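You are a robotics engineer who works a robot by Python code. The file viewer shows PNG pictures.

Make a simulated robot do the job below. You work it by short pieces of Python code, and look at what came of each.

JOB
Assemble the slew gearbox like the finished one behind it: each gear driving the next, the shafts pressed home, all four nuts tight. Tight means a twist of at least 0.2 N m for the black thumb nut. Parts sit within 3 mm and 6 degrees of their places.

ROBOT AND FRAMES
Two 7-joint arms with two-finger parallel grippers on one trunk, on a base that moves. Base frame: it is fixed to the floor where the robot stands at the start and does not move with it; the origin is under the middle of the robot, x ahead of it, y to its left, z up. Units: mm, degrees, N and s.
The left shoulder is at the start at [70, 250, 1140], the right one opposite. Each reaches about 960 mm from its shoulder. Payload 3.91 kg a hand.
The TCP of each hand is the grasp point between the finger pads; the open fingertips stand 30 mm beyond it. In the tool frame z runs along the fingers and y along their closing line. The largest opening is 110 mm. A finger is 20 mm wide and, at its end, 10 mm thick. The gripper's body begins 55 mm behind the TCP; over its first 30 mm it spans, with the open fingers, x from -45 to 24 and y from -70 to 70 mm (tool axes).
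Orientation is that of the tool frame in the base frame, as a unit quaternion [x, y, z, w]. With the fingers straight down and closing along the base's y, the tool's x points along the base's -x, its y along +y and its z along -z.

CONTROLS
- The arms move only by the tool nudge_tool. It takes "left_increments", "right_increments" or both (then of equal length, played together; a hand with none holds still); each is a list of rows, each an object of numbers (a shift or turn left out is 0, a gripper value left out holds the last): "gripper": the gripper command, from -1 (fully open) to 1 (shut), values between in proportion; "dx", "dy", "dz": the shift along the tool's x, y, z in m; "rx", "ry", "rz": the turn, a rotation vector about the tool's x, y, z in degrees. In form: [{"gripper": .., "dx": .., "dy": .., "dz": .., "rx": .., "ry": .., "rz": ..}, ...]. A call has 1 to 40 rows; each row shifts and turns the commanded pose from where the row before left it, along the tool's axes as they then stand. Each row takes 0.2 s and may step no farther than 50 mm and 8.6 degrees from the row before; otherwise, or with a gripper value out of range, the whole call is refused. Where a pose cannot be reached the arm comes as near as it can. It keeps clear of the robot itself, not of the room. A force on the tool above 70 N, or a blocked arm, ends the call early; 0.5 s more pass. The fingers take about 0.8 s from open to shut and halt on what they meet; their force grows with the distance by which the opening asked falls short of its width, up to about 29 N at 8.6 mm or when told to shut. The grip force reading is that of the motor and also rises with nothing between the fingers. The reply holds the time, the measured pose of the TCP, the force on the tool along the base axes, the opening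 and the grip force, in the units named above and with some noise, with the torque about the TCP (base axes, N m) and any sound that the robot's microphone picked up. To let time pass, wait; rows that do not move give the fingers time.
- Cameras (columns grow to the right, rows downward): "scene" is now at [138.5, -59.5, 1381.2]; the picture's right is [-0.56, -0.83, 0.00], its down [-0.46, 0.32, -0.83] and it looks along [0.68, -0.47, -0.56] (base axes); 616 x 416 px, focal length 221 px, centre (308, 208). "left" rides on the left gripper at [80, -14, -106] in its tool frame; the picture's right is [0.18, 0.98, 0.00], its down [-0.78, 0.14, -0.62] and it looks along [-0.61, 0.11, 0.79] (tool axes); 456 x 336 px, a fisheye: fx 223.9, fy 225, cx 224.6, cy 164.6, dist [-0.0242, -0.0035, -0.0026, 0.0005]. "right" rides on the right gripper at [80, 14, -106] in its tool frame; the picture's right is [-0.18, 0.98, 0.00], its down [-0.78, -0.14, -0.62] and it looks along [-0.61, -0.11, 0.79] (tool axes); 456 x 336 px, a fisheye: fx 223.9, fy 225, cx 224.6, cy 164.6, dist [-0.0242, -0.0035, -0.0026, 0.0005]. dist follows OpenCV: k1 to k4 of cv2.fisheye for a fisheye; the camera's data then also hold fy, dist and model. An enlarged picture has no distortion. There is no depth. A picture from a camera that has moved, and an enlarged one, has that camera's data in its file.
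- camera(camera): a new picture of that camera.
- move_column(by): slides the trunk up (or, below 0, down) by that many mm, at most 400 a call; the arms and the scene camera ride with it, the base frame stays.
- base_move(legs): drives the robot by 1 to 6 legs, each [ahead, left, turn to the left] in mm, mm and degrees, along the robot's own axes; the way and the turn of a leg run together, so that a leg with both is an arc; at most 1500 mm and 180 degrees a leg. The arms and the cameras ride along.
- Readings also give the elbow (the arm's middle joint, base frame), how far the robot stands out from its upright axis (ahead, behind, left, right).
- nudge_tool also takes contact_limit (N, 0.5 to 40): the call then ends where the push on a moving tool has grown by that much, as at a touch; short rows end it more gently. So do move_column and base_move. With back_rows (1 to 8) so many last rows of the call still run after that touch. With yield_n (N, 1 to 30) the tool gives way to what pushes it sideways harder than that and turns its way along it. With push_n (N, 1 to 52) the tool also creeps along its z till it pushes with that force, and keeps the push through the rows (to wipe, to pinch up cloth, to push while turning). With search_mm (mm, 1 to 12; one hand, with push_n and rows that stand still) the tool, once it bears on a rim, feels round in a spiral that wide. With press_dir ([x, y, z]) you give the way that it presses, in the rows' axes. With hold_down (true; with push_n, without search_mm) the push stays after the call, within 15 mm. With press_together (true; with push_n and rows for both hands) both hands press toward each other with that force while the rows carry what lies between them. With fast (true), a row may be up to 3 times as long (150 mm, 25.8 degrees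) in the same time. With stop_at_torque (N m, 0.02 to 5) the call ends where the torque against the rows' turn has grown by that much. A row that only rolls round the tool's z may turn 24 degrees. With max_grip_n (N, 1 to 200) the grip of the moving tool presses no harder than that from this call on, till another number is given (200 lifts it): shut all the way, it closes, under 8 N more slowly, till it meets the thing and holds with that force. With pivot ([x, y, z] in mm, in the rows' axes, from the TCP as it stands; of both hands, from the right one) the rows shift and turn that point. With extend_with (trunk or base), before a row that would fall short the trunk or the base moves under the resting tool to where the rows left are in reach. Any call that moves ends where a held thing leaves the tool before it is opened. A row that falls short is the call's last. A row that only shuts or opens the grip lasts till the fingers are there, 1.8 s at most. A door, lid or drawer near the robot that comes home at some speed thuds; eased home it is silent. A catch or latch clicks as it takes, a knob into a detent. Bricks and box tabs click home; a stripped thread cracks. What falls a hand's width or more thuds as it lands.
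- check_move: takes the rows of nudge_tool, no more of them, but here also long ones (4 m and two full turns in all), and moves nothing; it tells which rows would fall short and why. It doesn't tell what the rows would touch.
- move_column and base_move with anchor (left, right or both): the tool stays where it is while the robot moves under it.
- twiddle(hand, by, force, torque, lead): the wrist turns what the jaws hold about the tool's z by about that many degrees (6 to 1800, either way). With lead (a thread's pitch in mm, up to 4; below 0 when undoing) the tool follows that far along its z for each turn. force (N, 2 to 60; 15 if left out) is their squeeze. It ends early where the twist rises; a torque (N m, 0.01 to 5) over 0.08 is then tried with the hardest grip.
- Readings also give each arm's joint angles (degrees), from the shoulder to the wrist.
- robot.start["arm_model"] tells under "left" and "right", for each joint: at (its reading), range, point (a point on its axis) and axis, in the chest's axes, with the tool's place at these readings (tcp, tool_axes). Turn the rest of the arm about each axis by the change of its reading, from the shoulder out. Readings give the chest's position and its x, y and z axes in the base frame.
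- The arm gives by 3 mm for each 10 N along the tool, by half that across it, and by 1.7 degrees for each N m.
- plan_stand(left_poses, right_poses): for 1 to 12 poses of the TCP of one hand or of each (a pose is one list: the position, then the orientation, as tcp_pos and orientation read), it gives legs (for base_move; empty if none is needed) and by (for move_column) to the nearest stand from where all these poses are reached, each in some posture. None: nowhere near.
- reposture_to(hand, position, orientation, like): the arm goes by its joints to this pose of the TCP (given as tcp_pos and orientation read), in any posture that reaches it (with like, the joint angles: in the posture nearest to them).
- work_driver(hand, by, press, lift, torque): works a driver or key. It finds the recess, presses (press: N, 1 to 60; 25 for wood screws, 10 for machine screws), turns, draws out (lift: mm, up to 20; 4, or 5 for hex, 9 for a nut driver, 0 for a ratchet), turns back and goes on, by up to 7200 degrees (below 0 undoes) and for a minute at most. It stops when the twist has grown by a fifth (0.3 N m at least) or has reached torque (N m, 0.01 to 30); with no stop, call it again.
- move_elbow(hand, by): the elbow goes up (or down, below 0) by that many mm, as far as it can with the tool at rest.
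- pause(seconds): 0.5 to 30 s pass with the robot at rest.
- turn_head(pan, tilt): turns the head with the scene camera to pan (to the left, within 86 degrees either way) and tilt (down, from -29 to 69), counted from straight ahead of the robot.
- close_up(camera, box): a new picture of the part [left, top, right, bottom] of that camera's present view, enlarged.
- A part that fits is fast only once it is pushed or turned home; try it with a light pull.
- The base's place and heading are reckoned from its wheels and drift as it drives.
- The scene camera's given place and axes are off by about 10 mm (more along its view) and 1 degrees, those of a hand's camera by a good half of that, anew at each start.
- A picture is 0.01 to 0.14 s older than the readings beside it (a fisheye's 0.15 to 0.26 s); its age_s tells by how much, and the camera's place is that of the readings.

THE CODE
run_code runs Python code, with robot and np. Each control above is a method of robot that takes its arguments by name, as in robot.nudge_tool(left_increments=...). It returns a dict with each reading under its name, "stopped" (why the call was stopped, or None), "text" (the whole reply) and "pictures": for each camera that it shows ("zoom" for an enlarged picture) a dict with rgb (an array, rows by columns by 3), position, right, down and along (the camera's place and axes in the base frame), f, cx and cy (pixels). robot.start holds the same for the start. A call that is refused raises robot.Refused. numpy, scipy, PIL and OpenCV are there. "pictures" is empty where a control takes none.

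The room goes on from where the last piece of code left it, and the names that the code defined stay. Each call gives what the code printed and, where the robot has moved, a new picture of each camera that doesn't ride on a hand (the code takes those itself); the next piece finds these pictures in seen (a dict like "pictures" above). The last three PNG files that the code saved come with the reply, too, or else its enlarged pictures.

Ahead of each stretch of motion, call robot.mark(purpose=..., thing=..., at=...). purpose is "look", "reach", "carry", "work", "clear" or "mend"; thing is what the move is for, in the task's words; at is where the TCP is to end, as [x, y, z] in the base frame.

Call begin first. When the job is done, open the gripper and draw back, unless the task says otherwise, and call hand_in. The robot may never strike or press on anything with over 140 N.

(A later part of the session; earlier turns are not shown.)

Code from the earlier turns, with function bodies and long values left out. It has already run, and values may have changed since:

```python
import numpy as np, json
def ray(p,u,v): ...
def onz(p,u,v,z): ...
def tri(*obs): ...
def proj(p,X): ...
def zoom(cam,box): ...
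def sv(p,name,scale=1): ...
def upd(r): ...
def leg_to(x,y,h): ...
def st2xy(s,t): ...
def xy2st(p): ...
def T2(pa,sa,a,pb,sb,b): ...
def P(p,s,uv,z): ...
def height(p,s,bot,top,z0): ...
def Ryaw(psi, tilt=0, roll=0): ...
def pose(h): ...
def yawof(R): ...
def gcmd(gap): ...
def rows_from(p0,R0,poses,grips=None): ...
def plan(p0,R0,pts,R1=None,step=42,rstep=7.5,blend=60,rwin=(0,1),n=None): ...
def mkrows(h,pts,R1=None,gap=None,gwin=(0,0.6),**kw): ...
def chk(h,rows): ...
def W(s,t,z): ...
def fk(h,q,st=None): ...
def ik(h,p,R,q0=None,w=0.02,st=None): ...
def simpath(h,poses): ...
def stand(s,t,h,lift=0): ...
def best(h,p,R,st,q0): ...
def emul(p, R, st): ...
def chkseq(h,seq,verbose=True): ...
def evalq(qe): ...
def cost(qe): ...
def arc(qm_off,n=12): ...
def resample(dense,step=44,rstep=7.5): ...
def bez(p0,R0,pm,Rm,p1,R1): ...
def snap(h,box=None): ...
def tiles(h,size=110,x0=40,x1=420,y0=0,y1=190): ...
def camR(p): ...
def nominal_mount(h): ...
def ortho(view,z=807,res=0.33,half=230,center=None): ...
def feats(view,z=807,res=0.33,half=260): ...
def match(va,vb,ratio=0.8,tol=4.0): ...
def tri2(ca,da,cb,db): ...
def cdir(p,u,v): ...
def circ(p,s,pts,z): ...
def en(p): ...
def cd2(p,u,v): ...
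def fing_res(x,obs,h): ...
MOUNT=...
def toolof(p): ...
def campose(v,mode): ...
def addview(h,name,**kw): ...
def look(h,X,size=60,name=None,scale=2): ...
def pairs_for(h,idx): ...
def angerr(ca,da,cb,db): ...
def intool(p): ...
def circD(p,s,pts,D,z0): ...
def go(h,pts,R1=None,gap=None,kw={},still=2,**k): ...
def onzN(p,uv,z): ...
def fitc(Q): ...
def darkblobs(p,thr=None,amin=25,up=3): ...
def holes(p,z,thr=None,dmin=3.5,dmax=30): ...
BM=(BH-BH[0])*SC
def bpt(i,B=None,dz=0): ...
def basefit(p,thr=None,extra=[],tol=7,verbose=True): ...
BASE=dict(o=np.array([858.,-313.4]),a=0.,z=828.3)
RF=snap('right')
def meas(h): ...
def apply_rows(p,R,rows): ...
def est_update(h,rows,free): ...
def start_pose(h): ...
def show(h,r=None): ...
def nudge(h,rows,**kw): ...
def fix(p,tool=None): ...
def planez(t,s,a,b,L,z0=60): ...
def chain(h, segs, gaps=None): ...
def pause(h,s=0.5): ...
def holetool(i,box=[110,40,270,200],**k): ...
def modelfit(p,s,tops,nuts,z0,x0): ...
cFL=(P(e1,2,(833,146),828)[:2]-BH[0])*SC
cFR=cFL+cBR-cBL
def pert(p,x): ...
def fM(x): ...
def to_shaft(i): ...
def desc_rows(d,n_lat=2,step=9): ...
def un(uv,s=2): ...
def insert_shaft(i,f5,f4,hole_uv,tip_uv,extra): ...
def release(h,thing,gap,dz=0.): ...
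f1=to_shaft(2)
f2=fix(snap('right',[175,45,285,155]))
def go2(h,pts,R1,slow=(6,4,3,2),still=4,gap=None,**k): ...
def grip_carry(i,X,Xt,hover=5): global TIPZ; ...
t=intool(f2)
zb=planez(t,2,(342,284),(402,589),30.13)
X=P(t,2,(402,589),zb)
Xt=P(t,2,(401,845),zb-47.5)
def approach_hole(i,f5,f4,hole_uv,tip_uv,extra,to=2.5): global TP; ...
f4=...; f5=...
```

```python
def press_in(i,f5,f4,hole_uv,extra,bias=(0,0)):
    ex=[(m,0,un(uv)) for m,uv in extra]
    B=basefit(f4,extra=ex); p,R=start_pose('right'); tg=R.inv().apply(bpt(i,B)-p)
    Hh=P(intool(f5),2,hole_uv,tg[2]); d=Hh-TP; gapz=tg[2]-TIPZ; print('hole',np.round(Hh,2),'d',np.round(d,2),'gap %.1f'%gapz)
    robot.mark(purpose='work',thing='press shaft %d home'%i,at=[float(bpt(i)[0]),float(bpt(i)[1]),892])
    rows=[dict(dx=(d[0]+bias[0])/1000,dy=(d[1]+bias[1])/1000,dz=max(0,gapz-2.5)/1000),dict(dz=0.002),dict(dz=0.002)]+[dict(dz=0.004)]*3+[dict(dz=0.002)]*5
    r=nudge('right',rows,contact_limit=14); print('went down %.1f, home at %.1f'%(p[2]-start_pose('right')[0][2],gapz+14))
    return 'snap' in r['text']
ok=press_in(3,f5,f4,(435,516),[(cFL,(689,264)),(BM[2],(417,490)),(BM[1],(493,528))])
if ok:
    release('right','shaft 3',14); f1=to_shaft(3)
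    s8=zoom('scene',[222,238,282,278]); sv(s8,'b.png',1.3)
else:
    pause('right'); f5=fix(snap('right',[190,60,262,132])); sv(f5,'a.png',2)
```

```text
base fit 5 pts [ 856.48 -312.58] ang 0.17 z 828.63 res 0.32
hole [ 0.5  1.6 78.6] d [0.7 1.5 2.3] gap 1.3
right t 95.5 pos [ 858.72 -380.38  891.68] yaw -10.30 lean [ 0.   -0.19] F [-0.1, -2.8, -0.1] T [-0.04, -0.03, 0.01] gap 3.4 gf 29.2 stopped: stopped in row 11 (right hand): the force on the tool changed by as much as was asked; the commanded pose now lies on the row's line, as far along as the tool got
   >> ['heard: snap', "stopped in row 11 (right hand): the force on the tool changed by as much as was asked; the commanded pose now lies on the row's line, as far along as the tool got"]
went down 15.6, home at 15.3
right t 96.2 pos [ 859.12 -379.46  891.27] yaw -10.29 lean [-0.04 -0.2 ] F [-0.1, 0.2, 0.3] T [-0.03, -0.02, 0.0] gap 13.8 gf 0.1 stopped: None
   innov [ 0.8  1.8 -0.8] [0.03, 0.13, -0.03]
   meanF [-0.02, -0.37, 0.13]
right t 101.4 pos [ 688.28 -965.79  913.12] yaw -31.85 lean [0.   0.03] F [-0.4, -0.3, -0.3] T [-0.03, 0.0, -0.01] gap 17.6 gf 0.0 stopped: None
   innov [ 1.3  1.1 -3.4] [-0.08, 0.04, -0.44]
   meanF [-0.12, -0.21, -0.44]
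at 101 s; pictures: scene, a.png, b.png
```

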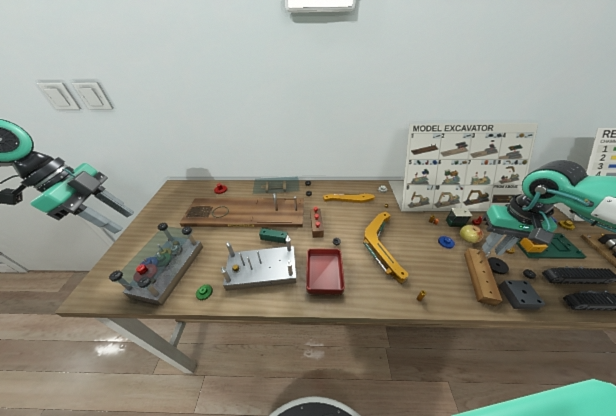

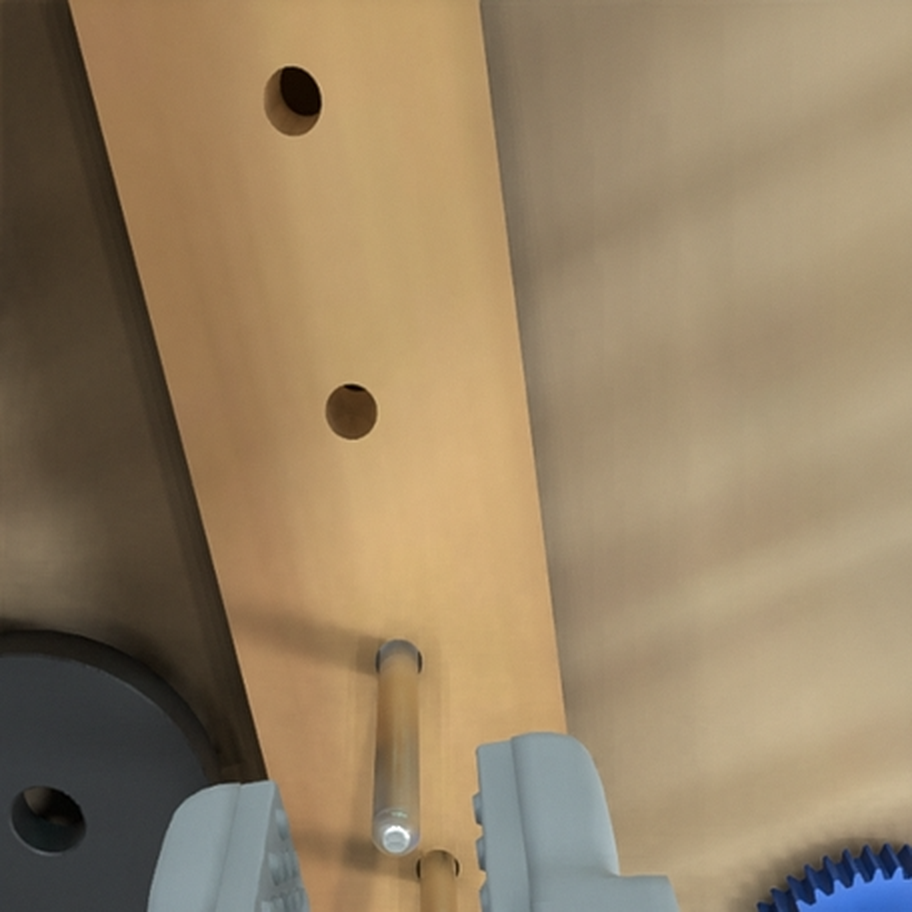

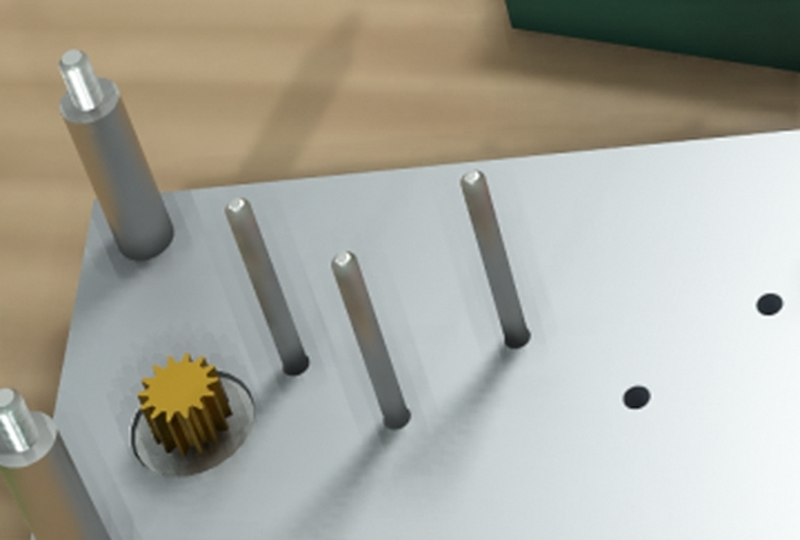

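```python
t=intool(f1); zb=planez(t,2,(293,101),(399,662),60.25); X=P(t,2,(399,662),zb)
print(np.round(X,2),'top',np.round(P(t,2,(395,837),zb-47.5),2))
nudge('right',desc_rows(X-[0.5,0.1,55])+[{}]*2)
f2=fix(snap('right',[175,45,285,155])); sv(f2,'c.png',2)
f5,f4=grip_carry(4,np.array([0,0,54.6]),np.zeros(3))
```

```text
[-1.9 -0.1 84. ] top [-1.6 -0.3 36.5]
right t 102.9 pos [ 690.27 -967.44  883.55] yaw -31.76 lean [-0.01  0.05] F [0.1, -0.1, 0.1] T [0.02, -0.02, -0.04] gap 17.6 gf 0.1 stopped: None
   innov [ 0.1 -0.4 -1.1] [-0.0, 0.07, -0.24]
   meanF [0.24, -0.54, -0.09]
right t 103.7 pos [ 690.44 -968.08  883.35] yaw -31.88 lean [-0.05  0.05] F [1.1, -0.9, 0.3] T [0.0, 0.0, -0.03] gap 3.6 gf 29.3 stopped: None
   innov [ 0.3 -1.3 -0.4] [0.03, 0.08, 0.33]
   meanF [0.02, 0.17, 0.19]
right t 110.1 pos [ 839.3  -402.42  914.18] yaw -9.97 lean [-0.    0.02] F [-0.8, -0.5, 0.3] T [0.04, 0.0, -0.03] gap 3.6 gf 29.3 stopped: None
   innov [0.5 0.5 2.8] [-0.04, 0.01, -0.07]
   meanF [0.08, 0.06, -0.15]
at 110 s; pictures: scene, c.png, a.png, b.png
```

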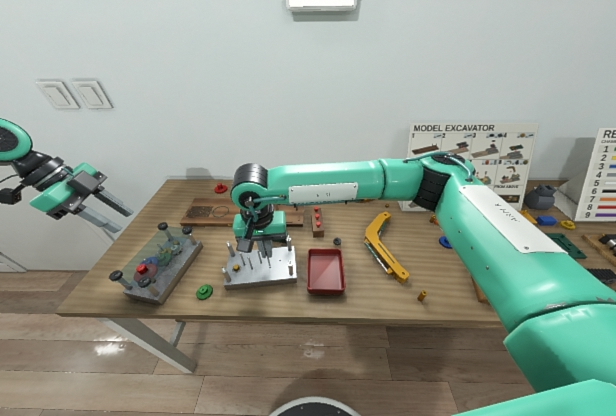

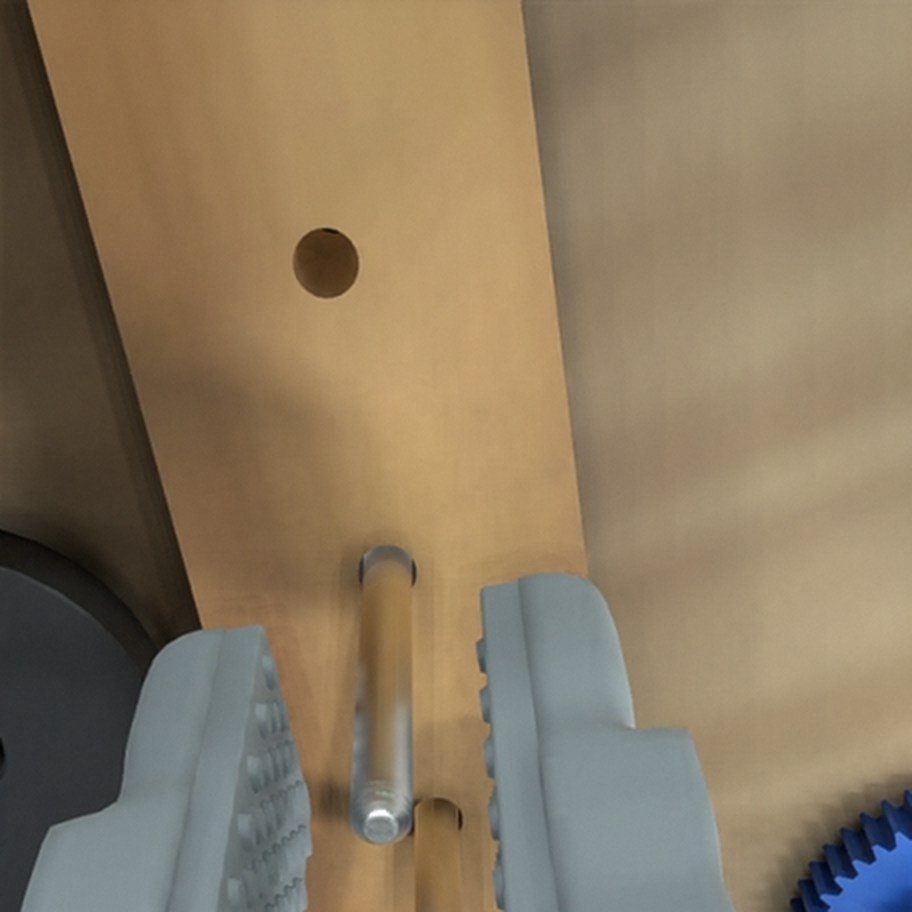

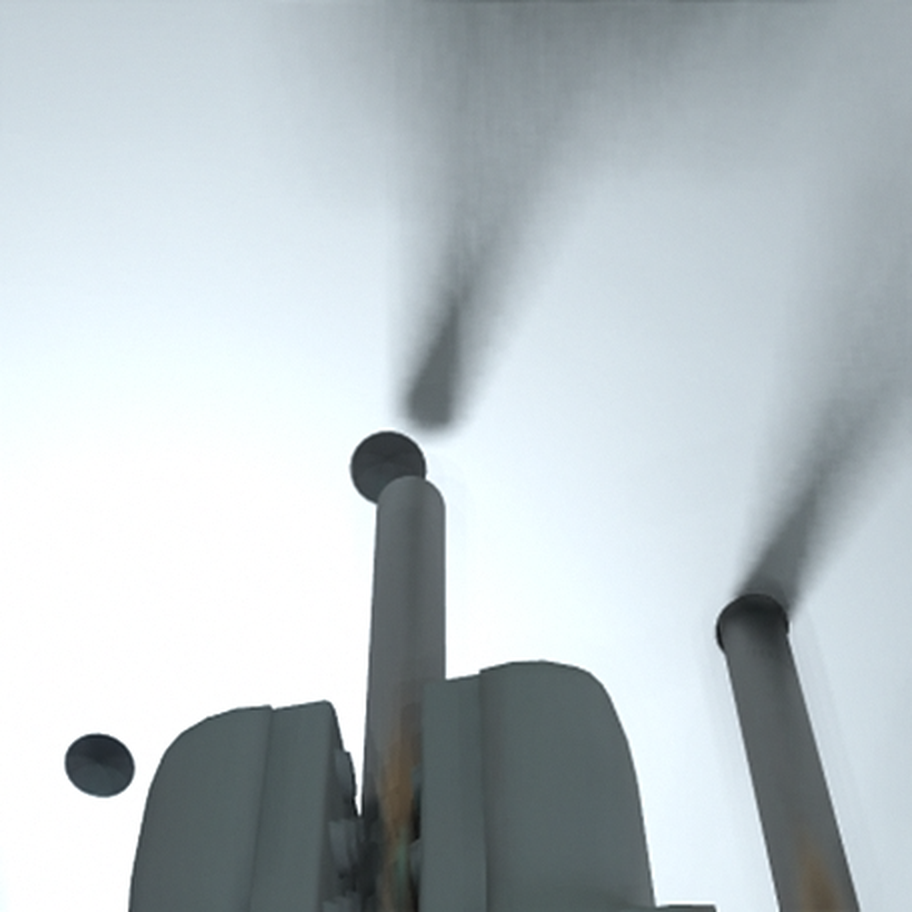

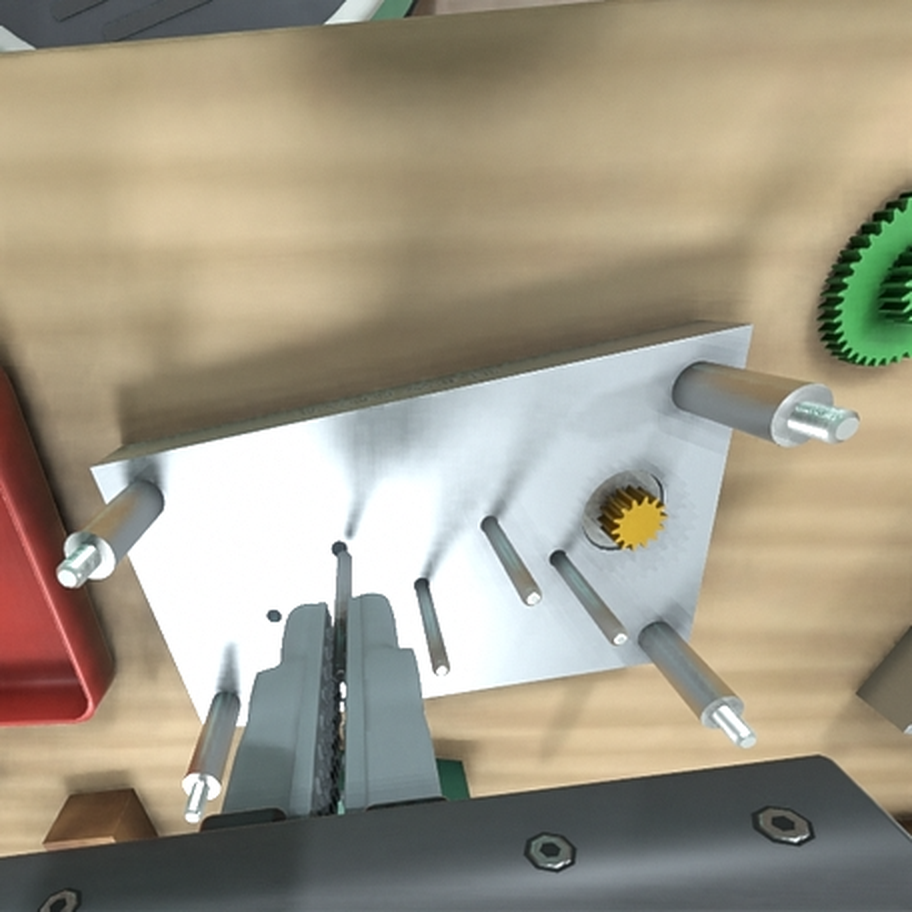

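```python
t=intool(f2); zb=planez(t,2,(326,263),(388,572),30.13); print(np.round(P(t,2,(388,572),zb),2)); TIPZ=zb+22.9
def approach_hole(i,f5,f4,hole_uv,tip_uv,extra,to=2.5,bias=(0.4,1.2)):
    global TP,LASTB
    ex=[(m,0,un(uv)) for m,uv in extra]
    B=basefit(f4,extra=ex); LASTB=B; p,R=start_pose('right'); tg=R.inv().apply(bpt(i,B)-p)
    t=intool(f5); Hh=P(t,2,hole_uv,tg[2]); TP=P(t,2,tip_uv,TIPZ-1)
    d=Hh-TP; gapz=tg[2]-TIPZ; print('hole',np.round(tg,2),np.round(Hh,2),'tip',np.round(TP,2),'gap %.1f'%gapz)
    dz=max(0.5,gapz-to)
    nudge('right',[dict(dx=(d[0]+bias[0])/1000,dy=(d[1]+bias[1])/1000,dz=dz/2000),dict(dz=dz/2000),{},{},{}])
    f=fix(snap('right',[190,60,262,132])); sv(f,'a.png',2)
    f4=fix(snap('right',[125,0,365,200])); sv(f4,'b.png',2)
    return f,f4,tg[2]-dz
f4old=f4
f5,f4,zpl=approach_hole(4,f5,f4,(388,468),(411,509),[(cFL,(752,324)),(BM[2],(489,524)),(BM[1],(557,558)),(BM[3],(422,585)),(BM[4],(339,548))])
def tomodel(X,B):
    c,s_=np.cos(B['a']),np.sin(B['a']); return np.array([[c,s_],[-s_,c]])@(X[:2]-B['o'])
print('cFR',tomodel(P(f4old,2,(90,467),LASTB['z']),LASTB),cFR)
cFR=tomodel(P(f4old,2,(90,467),LASTB['z']),LASTB)
```

```text
[ 1.9 -0.2 54.7]
base fit 6 pts [ 857.   -314.31] ang 0.14 z 828.18 res 0.29
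hole [ 1.9 -1.7 86. ] [ 1.9 -1.8 86. ] tip [ 2.1  0.1 76.6] gap 8.4
right t 111.2 pos [ 838.69 -403.36  907.88] yaw -9.96 lean [-0.04  0.04] F [0.7, -0.1, 0.1] T [-0.01, 0.02, 0.02] gap 3.6 gf 28.8 stopped: None
   innov [-0.5 -0.7 -0.7] [-0.06, 0.12, -0.03]
   meanF [-0.42, 0.35, -0.3]
cFR [ -70.2 -151.8] [ -69.7 -145. ]
at 111 s; pictures: scene, a.png, b.png
```

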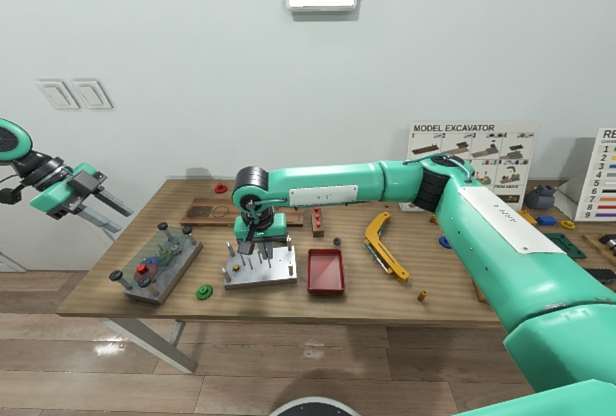

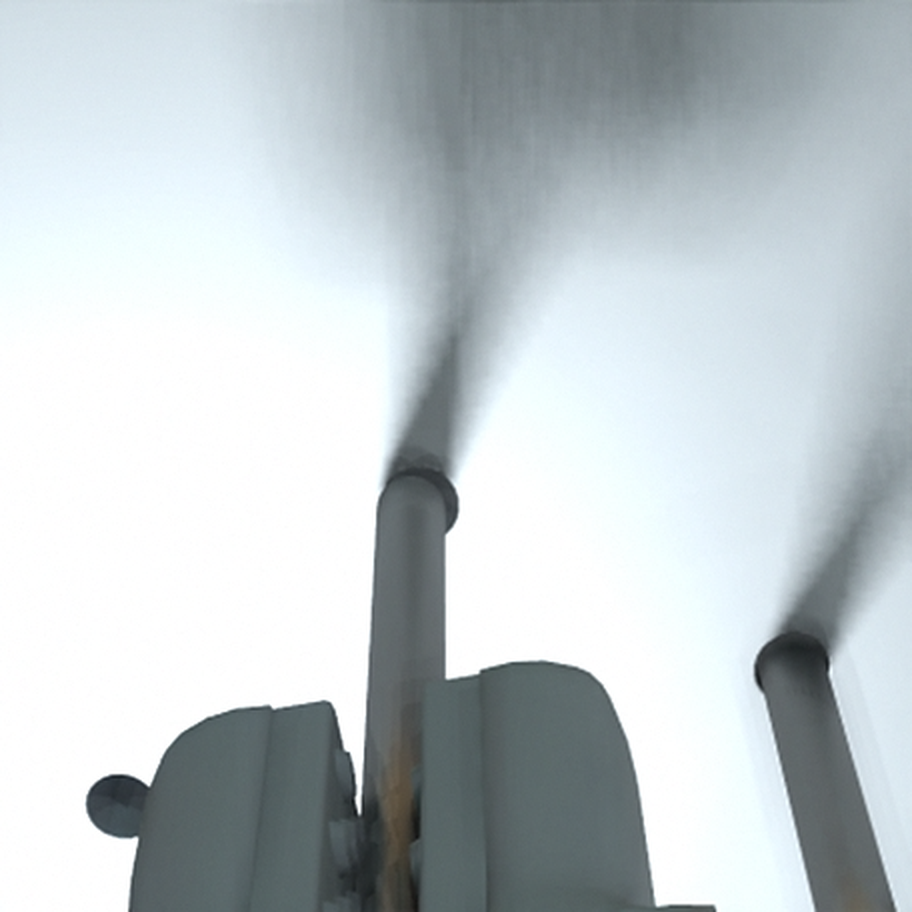

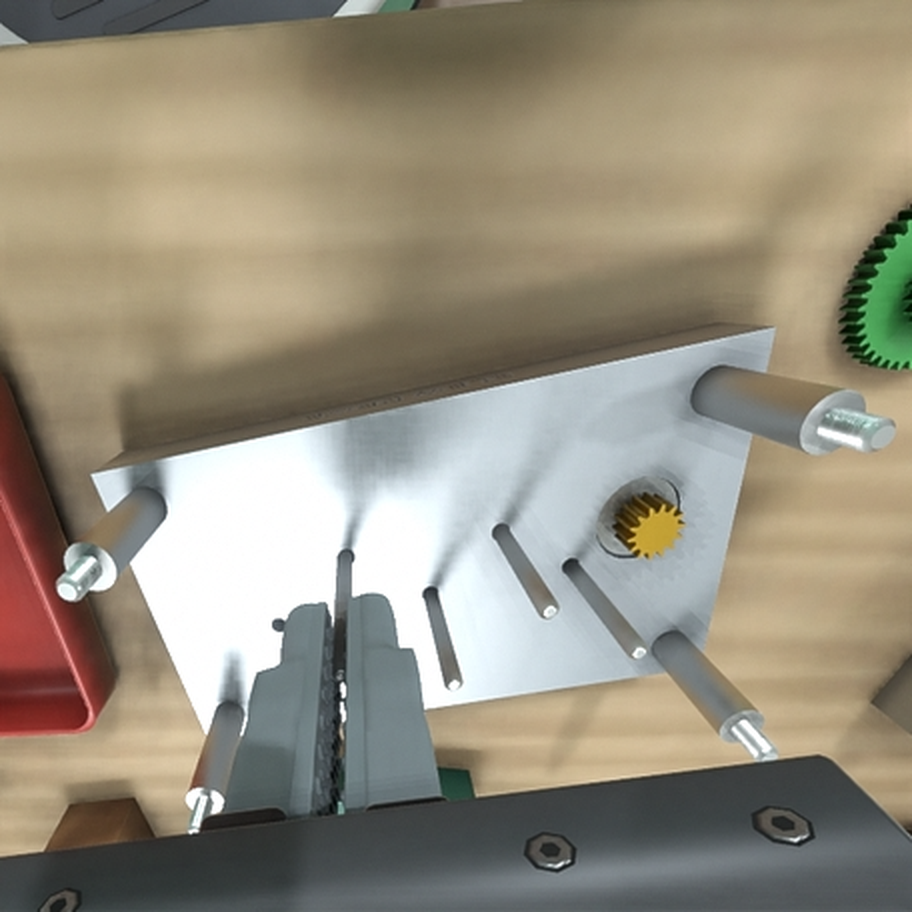

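```python
ok=press_in(4,f5,f4,(420,505),[(cFL,(775,327)),(cFR,(92,474)),(BM[2],(500,532)),(BM[1],(570,567)),(BM[3],(431,594))])
if ok:
    release('right','shaft 4',14); f1=to_shaft(4)
    s8=zoom('scene',[222,238,302,288]); sv(s8,'b.png',1.3)
else:
    pause('right'); f5=fix(snap('right',[190,60,262,132])); sv(f5,'a.png',2)
```

```text
base fit 5 pts [ 857.74 -312.92] ang 0.18 z 828.02 res 0.32
hole [ 1.   0.6 79.9] d [-1.1  0.5  3.3] gap 2.3
right t 114.0 pos [ 839.67 -402.61  891.76] yaw -9.83 lean [-0.13 -0.07] F [-1.6, 1.0, -0.4] T [0.04, 0.07, 0.02] gap 3.6 gf 29.2 stopped: stopped in row 11 (right hand): the force on the tool changed by as much as was asked; the commanded pose now lies on the row's line, as far along as the tool got
   >> ['heard: snap', "stopped in row 11 (right hand): the force on the tool changed by as much as was asked; the commanded pose now lies on the row's line, as far along as the tool got"]
went down 16.1, home at 16.3
right t 114.7 pos [ 839.67 -402.5   891.79] yaw -9.86 lean [-0.11 -0.03] F [0.0, 0.6, 0.5] T [0.0, -0.01, -0.02] gap 13.8 gf 0.0 stopped: None
   innov [0.  0.2 0.1] [-0.12, -0.05, 0.07]
   meanF [-0.69, 0.24, 0.01]
right t 119.7 pos [ 710.47 -981.72  911.84] yaw -32.00 lean [0.01 0.22] F [0.3, 0.2, 0.8] T [0.02, 0.01, 0.02] gap 17.9 gf 0.0 stopped: None
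   innov [-2.8  0.7 -4.9] [-0.54, 0.3, -0.01]
   meanF [0.34, 0.05, -0.11]
at 120 s; pictures: scene, a.png, b.png
```

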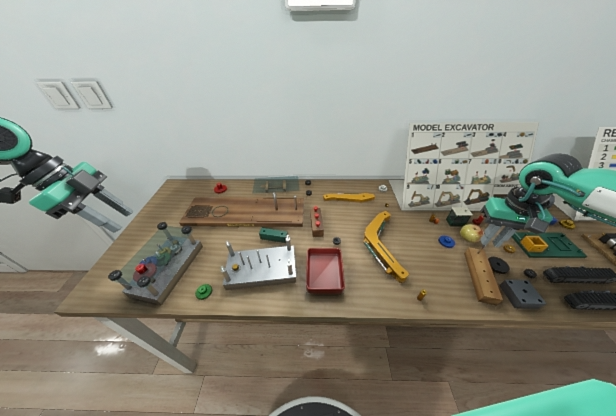

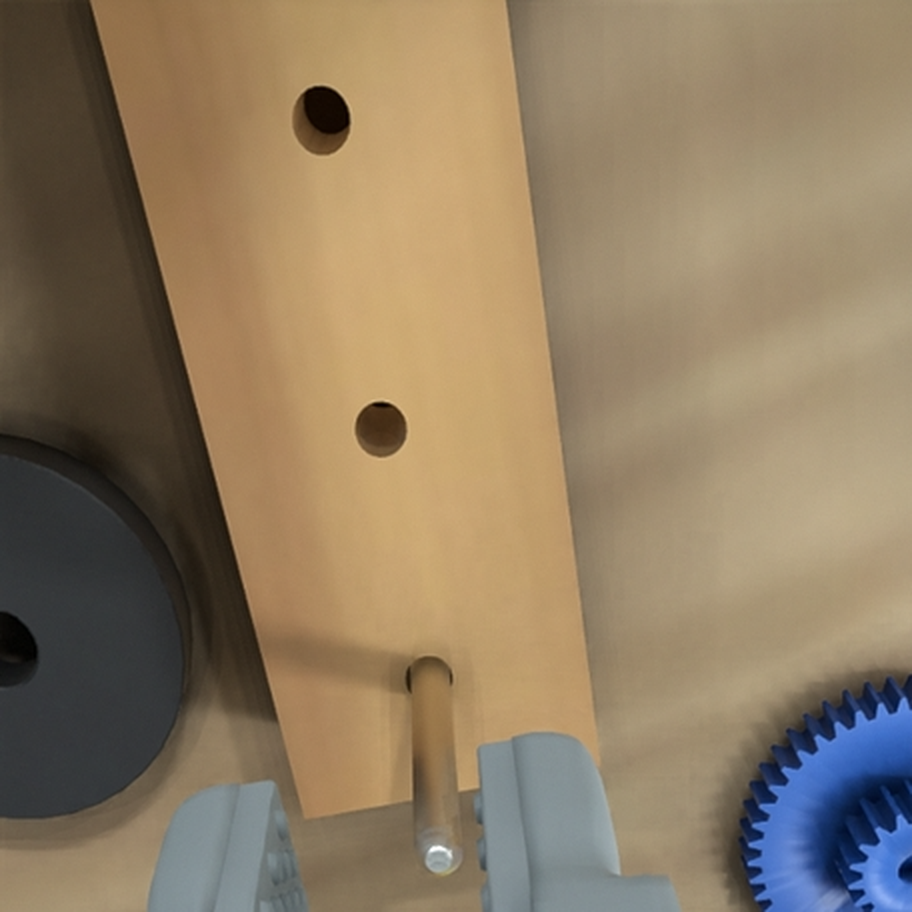

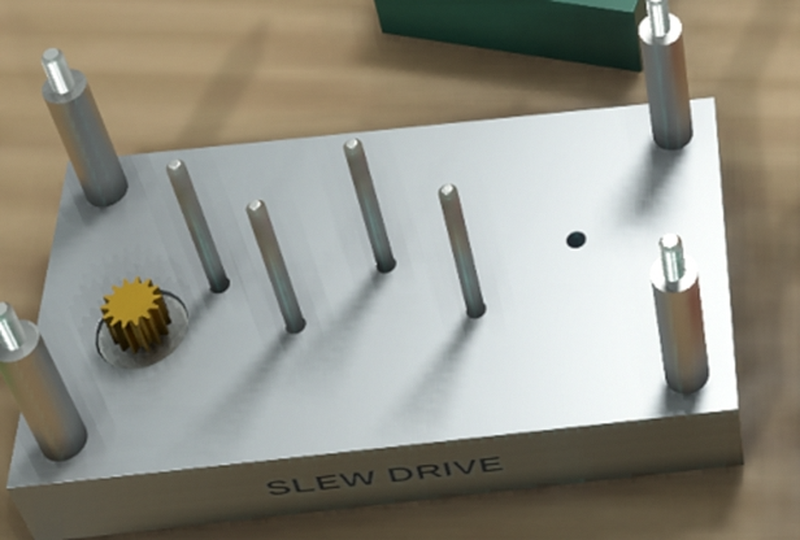

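```python
t=intool(f1); zb=planez(t,2,(321,120),(429,679),60.25); X=P(t,2,(429,679),zb)
print(np.round(X,2),'top',np.round(P(t,2,(439,858),zb-47.5),2))
nudge('right',desc_rows(X-[0.0,0.1,55])+[{}]*2)
f2=fix(snap('right',[175,45,285,155])); sv(f2,'c.png',2)
f5,f4=grip_carry(5,np.array([0,0,54.6]),np.zeros(3))
```

```text
[-3.8  3.4 81.6] top [-3.5  3.9 34.1]
right t 121.0 pos [ 717.84 -982.12  884.89] yaw -32.02 lean [0.04 0.31] F [0.1, 0.4, -0.2] T [0.02, 0.02, 0.04] gap 17.9 gf 0.2 stopped: None
   innov [ 2.8 -1.5 -0.4] [-0.27, 0.08, 0.08]
   meanF [0.09, 0.32, 0.1]
right t 121.8 pos [ 718.   -982.34  884.86] yaw -32.04 lean [0.05 0.38] F [0.1, 0.3, -0.1] T [0.02, 0.01, 0.03] gap 3.6 gf 29.3 stopped: None
   innov [ 0.3 -0.5 -0.1] [-0.17, 0.08, 0.05]
   meanF [-0.35, 0.2, -0.15]
right t 128.0 pos [ 853.77 -433.62  912.01] yaw -10.08 lean [ 0.06 -0.05] F [-0.3, 0.1, 1.1] T [-0.03, -0.03, 0.01] gap 3.6 gf 29.0 stopped: None
   innov [ 0.3 -0.2  0.4] [0.12, -0.19, 0.23]
   meanF [-0.02, 0.07, 0.13]
at 128 s; pictures: scene, c.png, a.png, b.png
```

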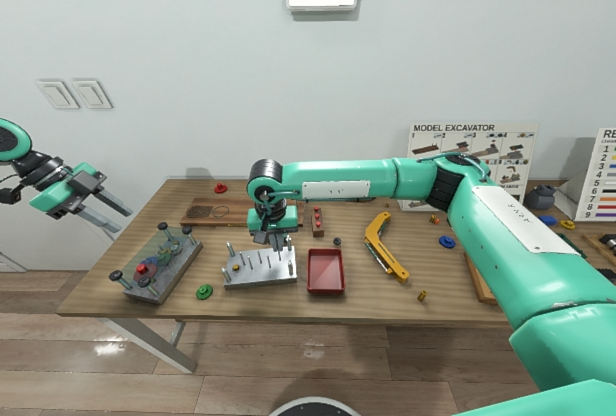

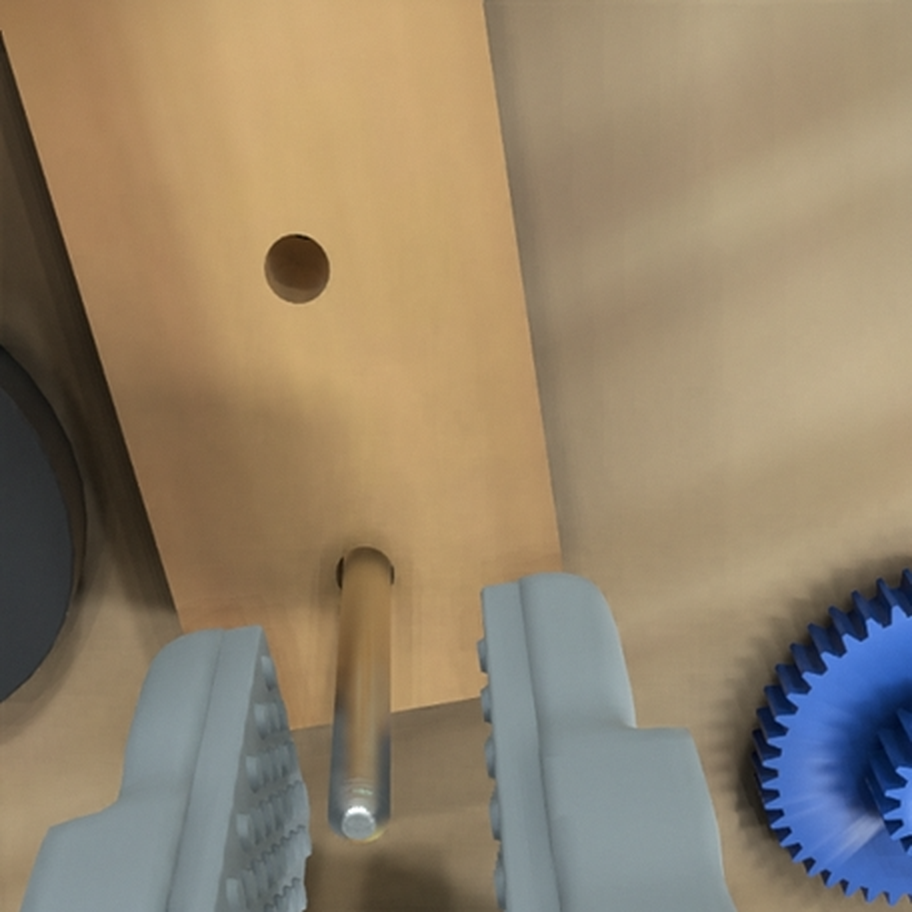

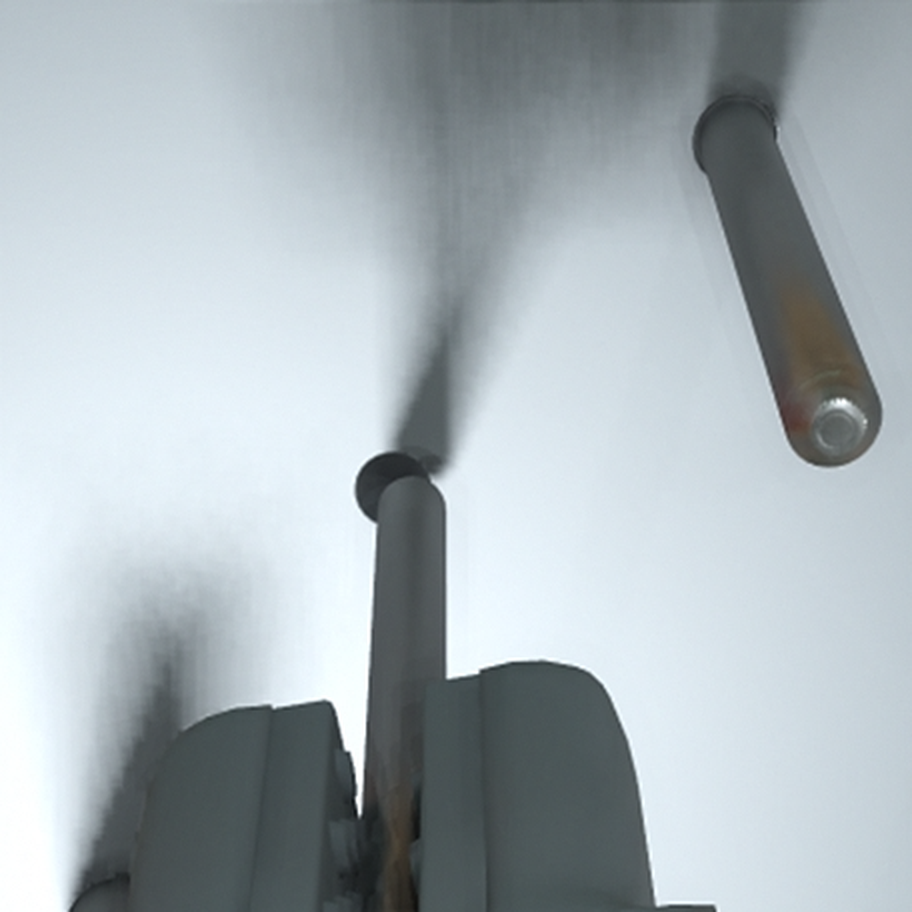

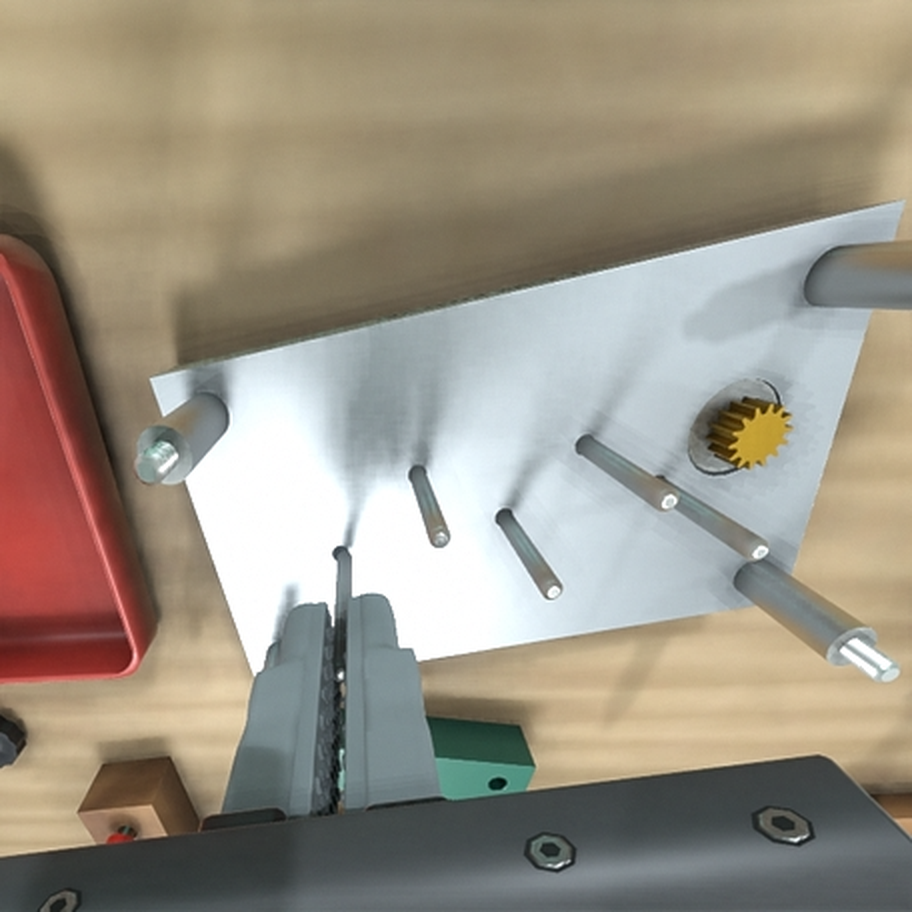

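```python
t=intool(f2); zb=planez(t,2,(297,268),(365,574),30.13); print(np.round(P(t,2,(365,574),zb),2)); TIPZ=zb+22.9
f4old=f4
f5,f4,zpl=approach_hole(5,f5,f4,(393,488),(411,509),[(cFL,(904,200)),(cFR,(150,378)),(BM[2],(584,445)),(BM[3],(504,517)),(BM[4],(417,473))],bias=(0.1,1.5))
Bo=LASTB; Fo=f4old
```

```text
[ 1.8 -2.6 55.5]
base fit 5 pts [ 857.51 -314.69] ang 0.19 z 828.11 res 0.46
hole [ 1.1 -1.3 83.9] [ 1.1 -1.5 83.9] tip [ 1.8  0.  77.3] gap 5.5
right t 129.0 pos [ 853.61 -433.49  909.39] yaw -10.12 lean [ 0.11 -0.09] F [0.2, 0.3, 0.5] T [-0.01, 0.0, 0.02] gap 3.6 gf 29.1 stopped: None
   innov [-1.4  0.5  0.9] [0.08, -0.16, 0.11]
   meanF [0.33, 0.09, -0.06]
at 129 s; pictures: scene, a.png, b.png
```

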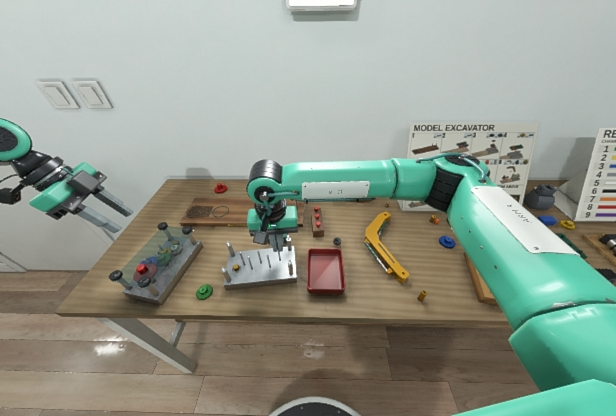

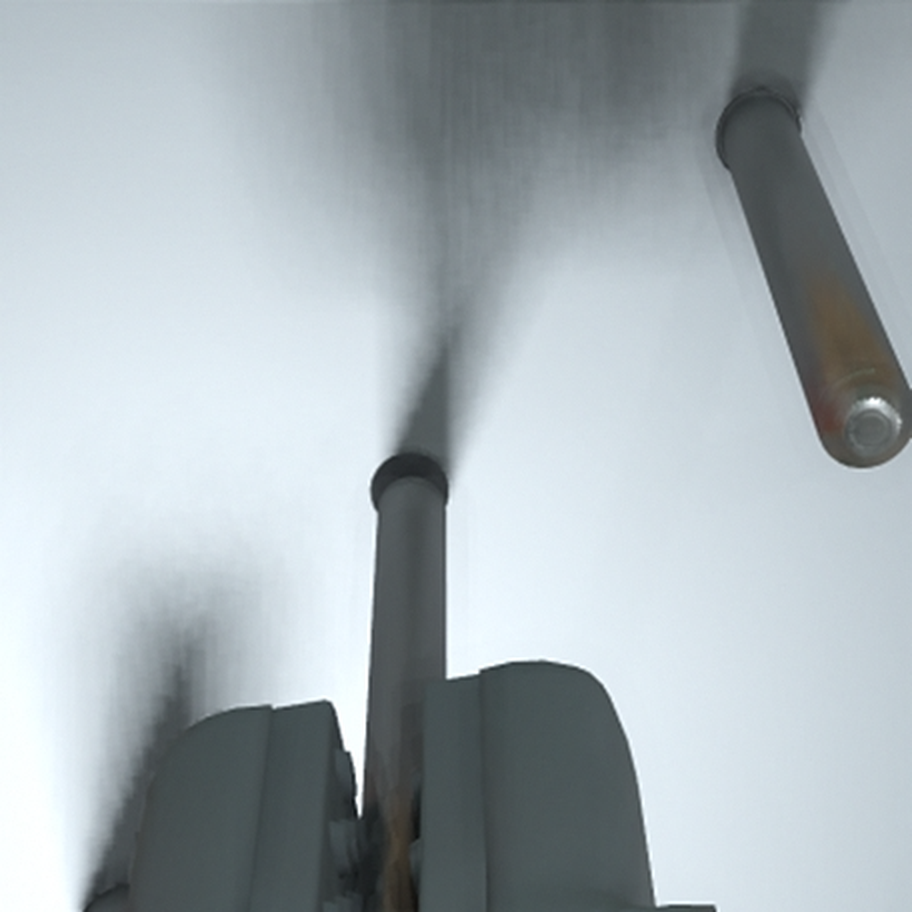

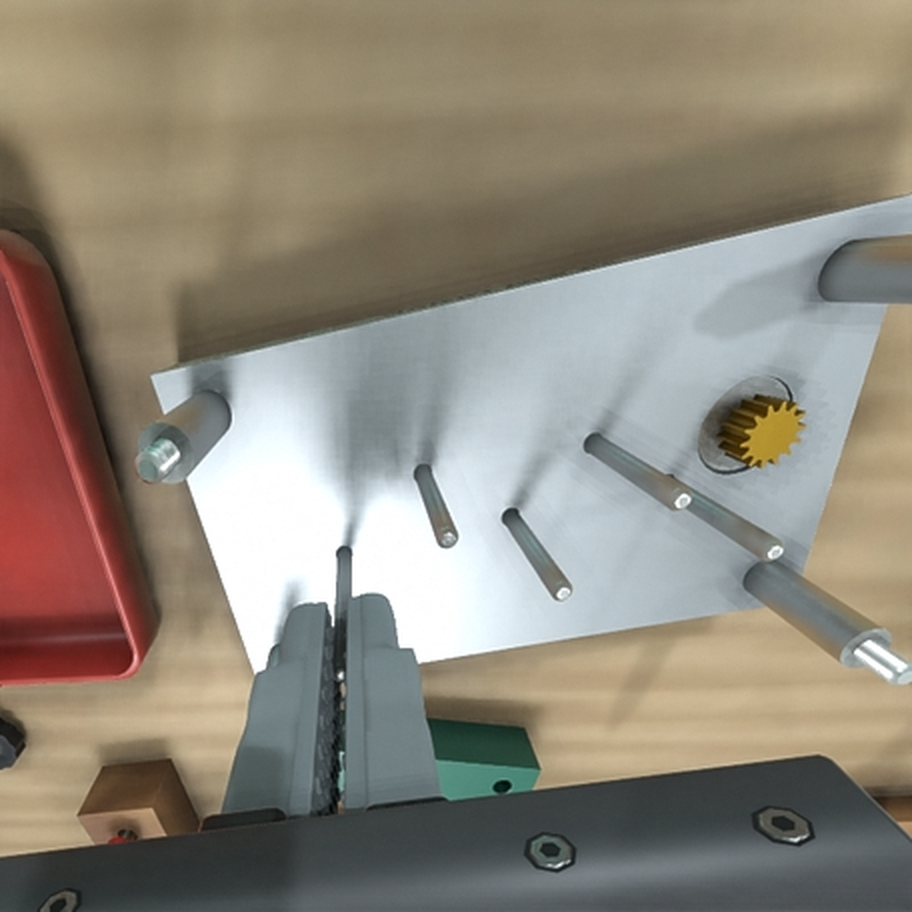

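```python
def fixraw(p):
    h=p['hand']; pt,Rt=toolof(p)
    q=dict(p); q['raw']=p.get('raw',p); Rc=Rt@MOUNT[h][1]
    q['position']=pt+Rt@MOUNT[h][0]; q['right'],q['down'],q['along']=Rc[:,0],Rc[:,1],Rc[:,2]; return q
rf=fixraw(RF); SPL=P(rf,2,(746,39),836); print('long spacer',SPL,P(rf,2,(716,35),800))
ok=press_in(5,f5,f4,(410,490),[(cFR,(151,375)),(BM[2],(593,443)),(BM[3],(511,516)),(BM[4],(422,471))])
if ok:
    release('right','shaft 5',14)
    robot.mark(purpose='reach',thing='long brass spacer',at=[float(SPL[0]),float(SPL[1]),846])
    p,R=start_pose('right')
    go2('right',[[p[0],p[1],950],[SPL[0],SPL[1],940],[SPL[0],SPL[1],880]],Ryaw(-10),gap=28,gwin=(0.3,0.7),blend=35)
    f1=fix(snap('right',[185,55,275,145])); sv(f1,'a.png',2)
    s8=zoom('scene',[222,238,302,288]); sv(s8,'b.png',1.3)
else:
    pause('right'); f5=fix(snap('right',[190,60,262,132])); sv(f5,'a.png',2)
```

```text
long spacer [ 656.2 -758.4  836. ] [ 658.7 -756.3  800. ]
base fit 4 pts [ 856.65 -312.95] ang 0.25 z 828.50 res 0.61
hole [ 1.9 -0.  80.9] d [ 0.1 -0.1  3.5] gap 2.5
right t 131.7 pos [ 854.34 -432.74  891.89] yaw -10.09 lean [ 0.33 -0.11] F [0.7, -0.5, 0.1] T [0.02, 0.0, 0.0] gap 3.6 gf 29.4 stopped: stopped in row 11 (right hand): the force on the tool changed by as much as was asked; the commanded pose now lies on the row's line, as far along as the tool got
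   >> ['heard: snap', "stopped in row 11 (right hand): the force on the tool changed by as much as was asked; the commanded pose now lies on the row's line, as far along as the tool got"]
went down 17.5, home at 16.5
right t 132.3 pos [ 854.31 -432.65  891.94] yaw -10.09 lean [ 0.29 -0.14] F [-0.3, 0.0, -0.1] T [0.01, 0.02, -0.02] gap 13.5 gf 0.1 stopped: None
   innov [-0.   0.2  0.1] [0.1, 0.1, 0.0]
   meanF [-0.48, -0.19, 0.04]
right t 137.2 pos [ 656.24 -757.85  879.61] yaw -10.04 lean [-0.01 -0.03] F [-0.2, -1.1, 0.4] T [0.02, 0.03, -0.01] gap 27.5 gf 0.0 stopped: None
   innov [ 0.   1.1 -0.8] [0.09, 0.02, 0.12]
   meanF [-0.11, 0.33, 0.03]
at 137 s; pictures: scene, a.png, b.png
```

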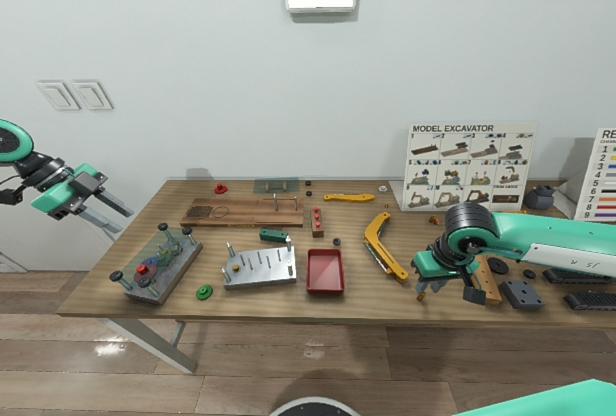

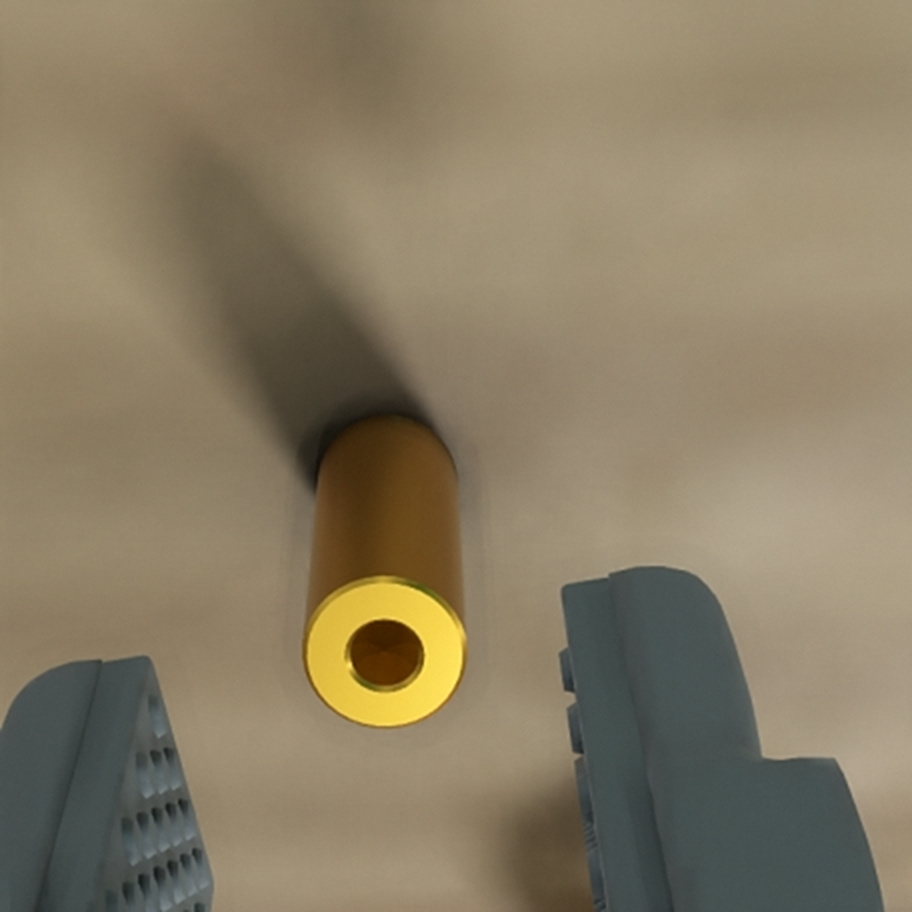

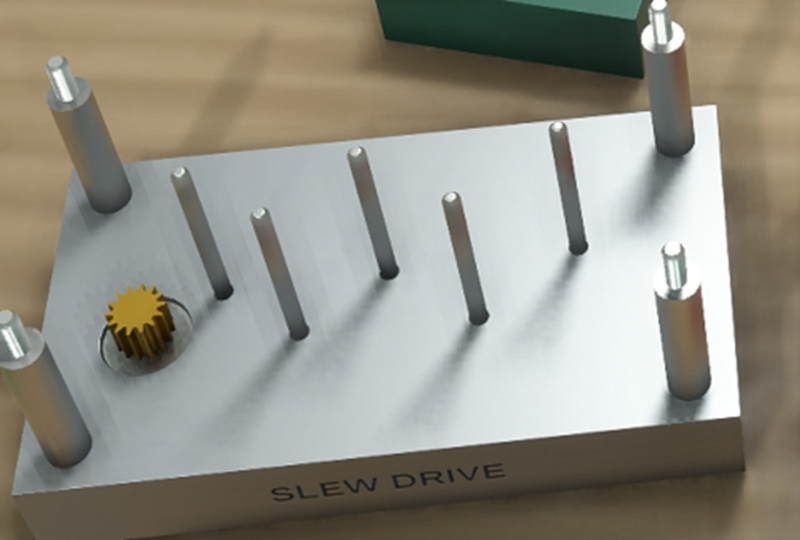

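```python
t=intool(f1)
topc=[(304,655),(467,648),(385,575),(385,728),(327,600),(443,597),(330,708),(442,705)]; botc=[(317,480),(326,447),(350,425),(390,415),(430,429),(450,453),(458,482)]
with np.printoptions(precision=2):
    for z in (78,79.6,81): print('bot',z,circ(t,2,botc,z))
    for z in (42,43.6,45,46): print('top',z,circ(t,2,topc,z))
    print('bore',circ(t,2,[(345,655),(425,653),(385,618),(385,692)],44))
```

```text
bot 78 (array([0.41, 0.51]), np.float64(12.94591491959506))
bot 79.6 (array([-0.2 ,  0.39]), np.float64(13.062679114838232))
bot 81 (array([-0.74,  0.29]), np.float64(13.164847785675997))
top 42 (array([1.18, 0.65]), np.float64(12.67107297811127))
top 43.6 (array([0.41, 0.5 ]), np.float64(12.81445583602851))
top 45 (array([-0.26,  0.37]), np.float64(12.939915836706088))
top 46 (array([-0.74,  0.28]), np.float64(13.029530122904365))
bore (array([0.06, 0.4 ]), np.float64(6.287829215146053))
at 137 s; pictures: none, as the robot has not moved
```

```python
nudge('right',desc_rows(np.array([0.1,0.4,32.8]))+[{}]*3)
f2=fix(snap('right',[185,75,275,165])); sv(f2,'c.png',2)
nudge('right',[dict(gripper=1.0),{}])
HS=56.2
h=bpt(5); robot.mark(purpose='carry',thing='long spacer onto shaft 5',at=[float(h[0]),float(h[1]),875])
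p,R=start_pose('right')
go2('right',[[p[0],p[1],955],[h[0],h[1],968],[h[0],h[1],BASE['z']+HS+46+9]],Ryaw(-10),blend=40,slow=(4,3,2))
BOX=[135,10,345,190]
f5=fix(snap('right',[190,75,262,147])); sv(f5,'a.png',2)
f4=fix(snap('right',BOX)); sv(f4,'b.png',2)
```

```text
right t 138.9 pos [ 656.41 -758.13  846.26] yaw -10.06 lean [-0.04 -0.04] F [0.4, 0.0, -0.6] T [0.03, 0.0, 0.02] gap 27.5 gf 0.0 stopped: None
   innov [ 0.4 -1.4 -1.1] [0.04, 0.06, 0.06]
   meanF [0.11, 0.28, -0.49]
right t 139.7 pos [ 656.51 -758.39  846.11] yaw -10.08 lean [-0.08 -0.05] F [0.2, -0.1, -0.8] T [-0.01, -0.04, -0.03] gap 11.3 gf 29.2 stopped: None
   innov [ 0.2 -0.5 -0.3] [0.03, 0.12, 0.04]
   meanF [-0.28, 0.28, 0.01]
right t 144.6 pos [ 851.88 -432.73  941.43] yaw -10.04 lean [-0.05 -0.03] F [-0.6, -0.2, -0.6] T [0.0, 0.01, 0.03] gap 11.3 gf 28.9 stopped: None
   innov [-0.9  0.9  2.3] [0.11, 0.12, 0.12]
   meanF [-0.09, 0.04, -0.42]
at 145 s; pictures: scene, c.png, a.png, b.png
```

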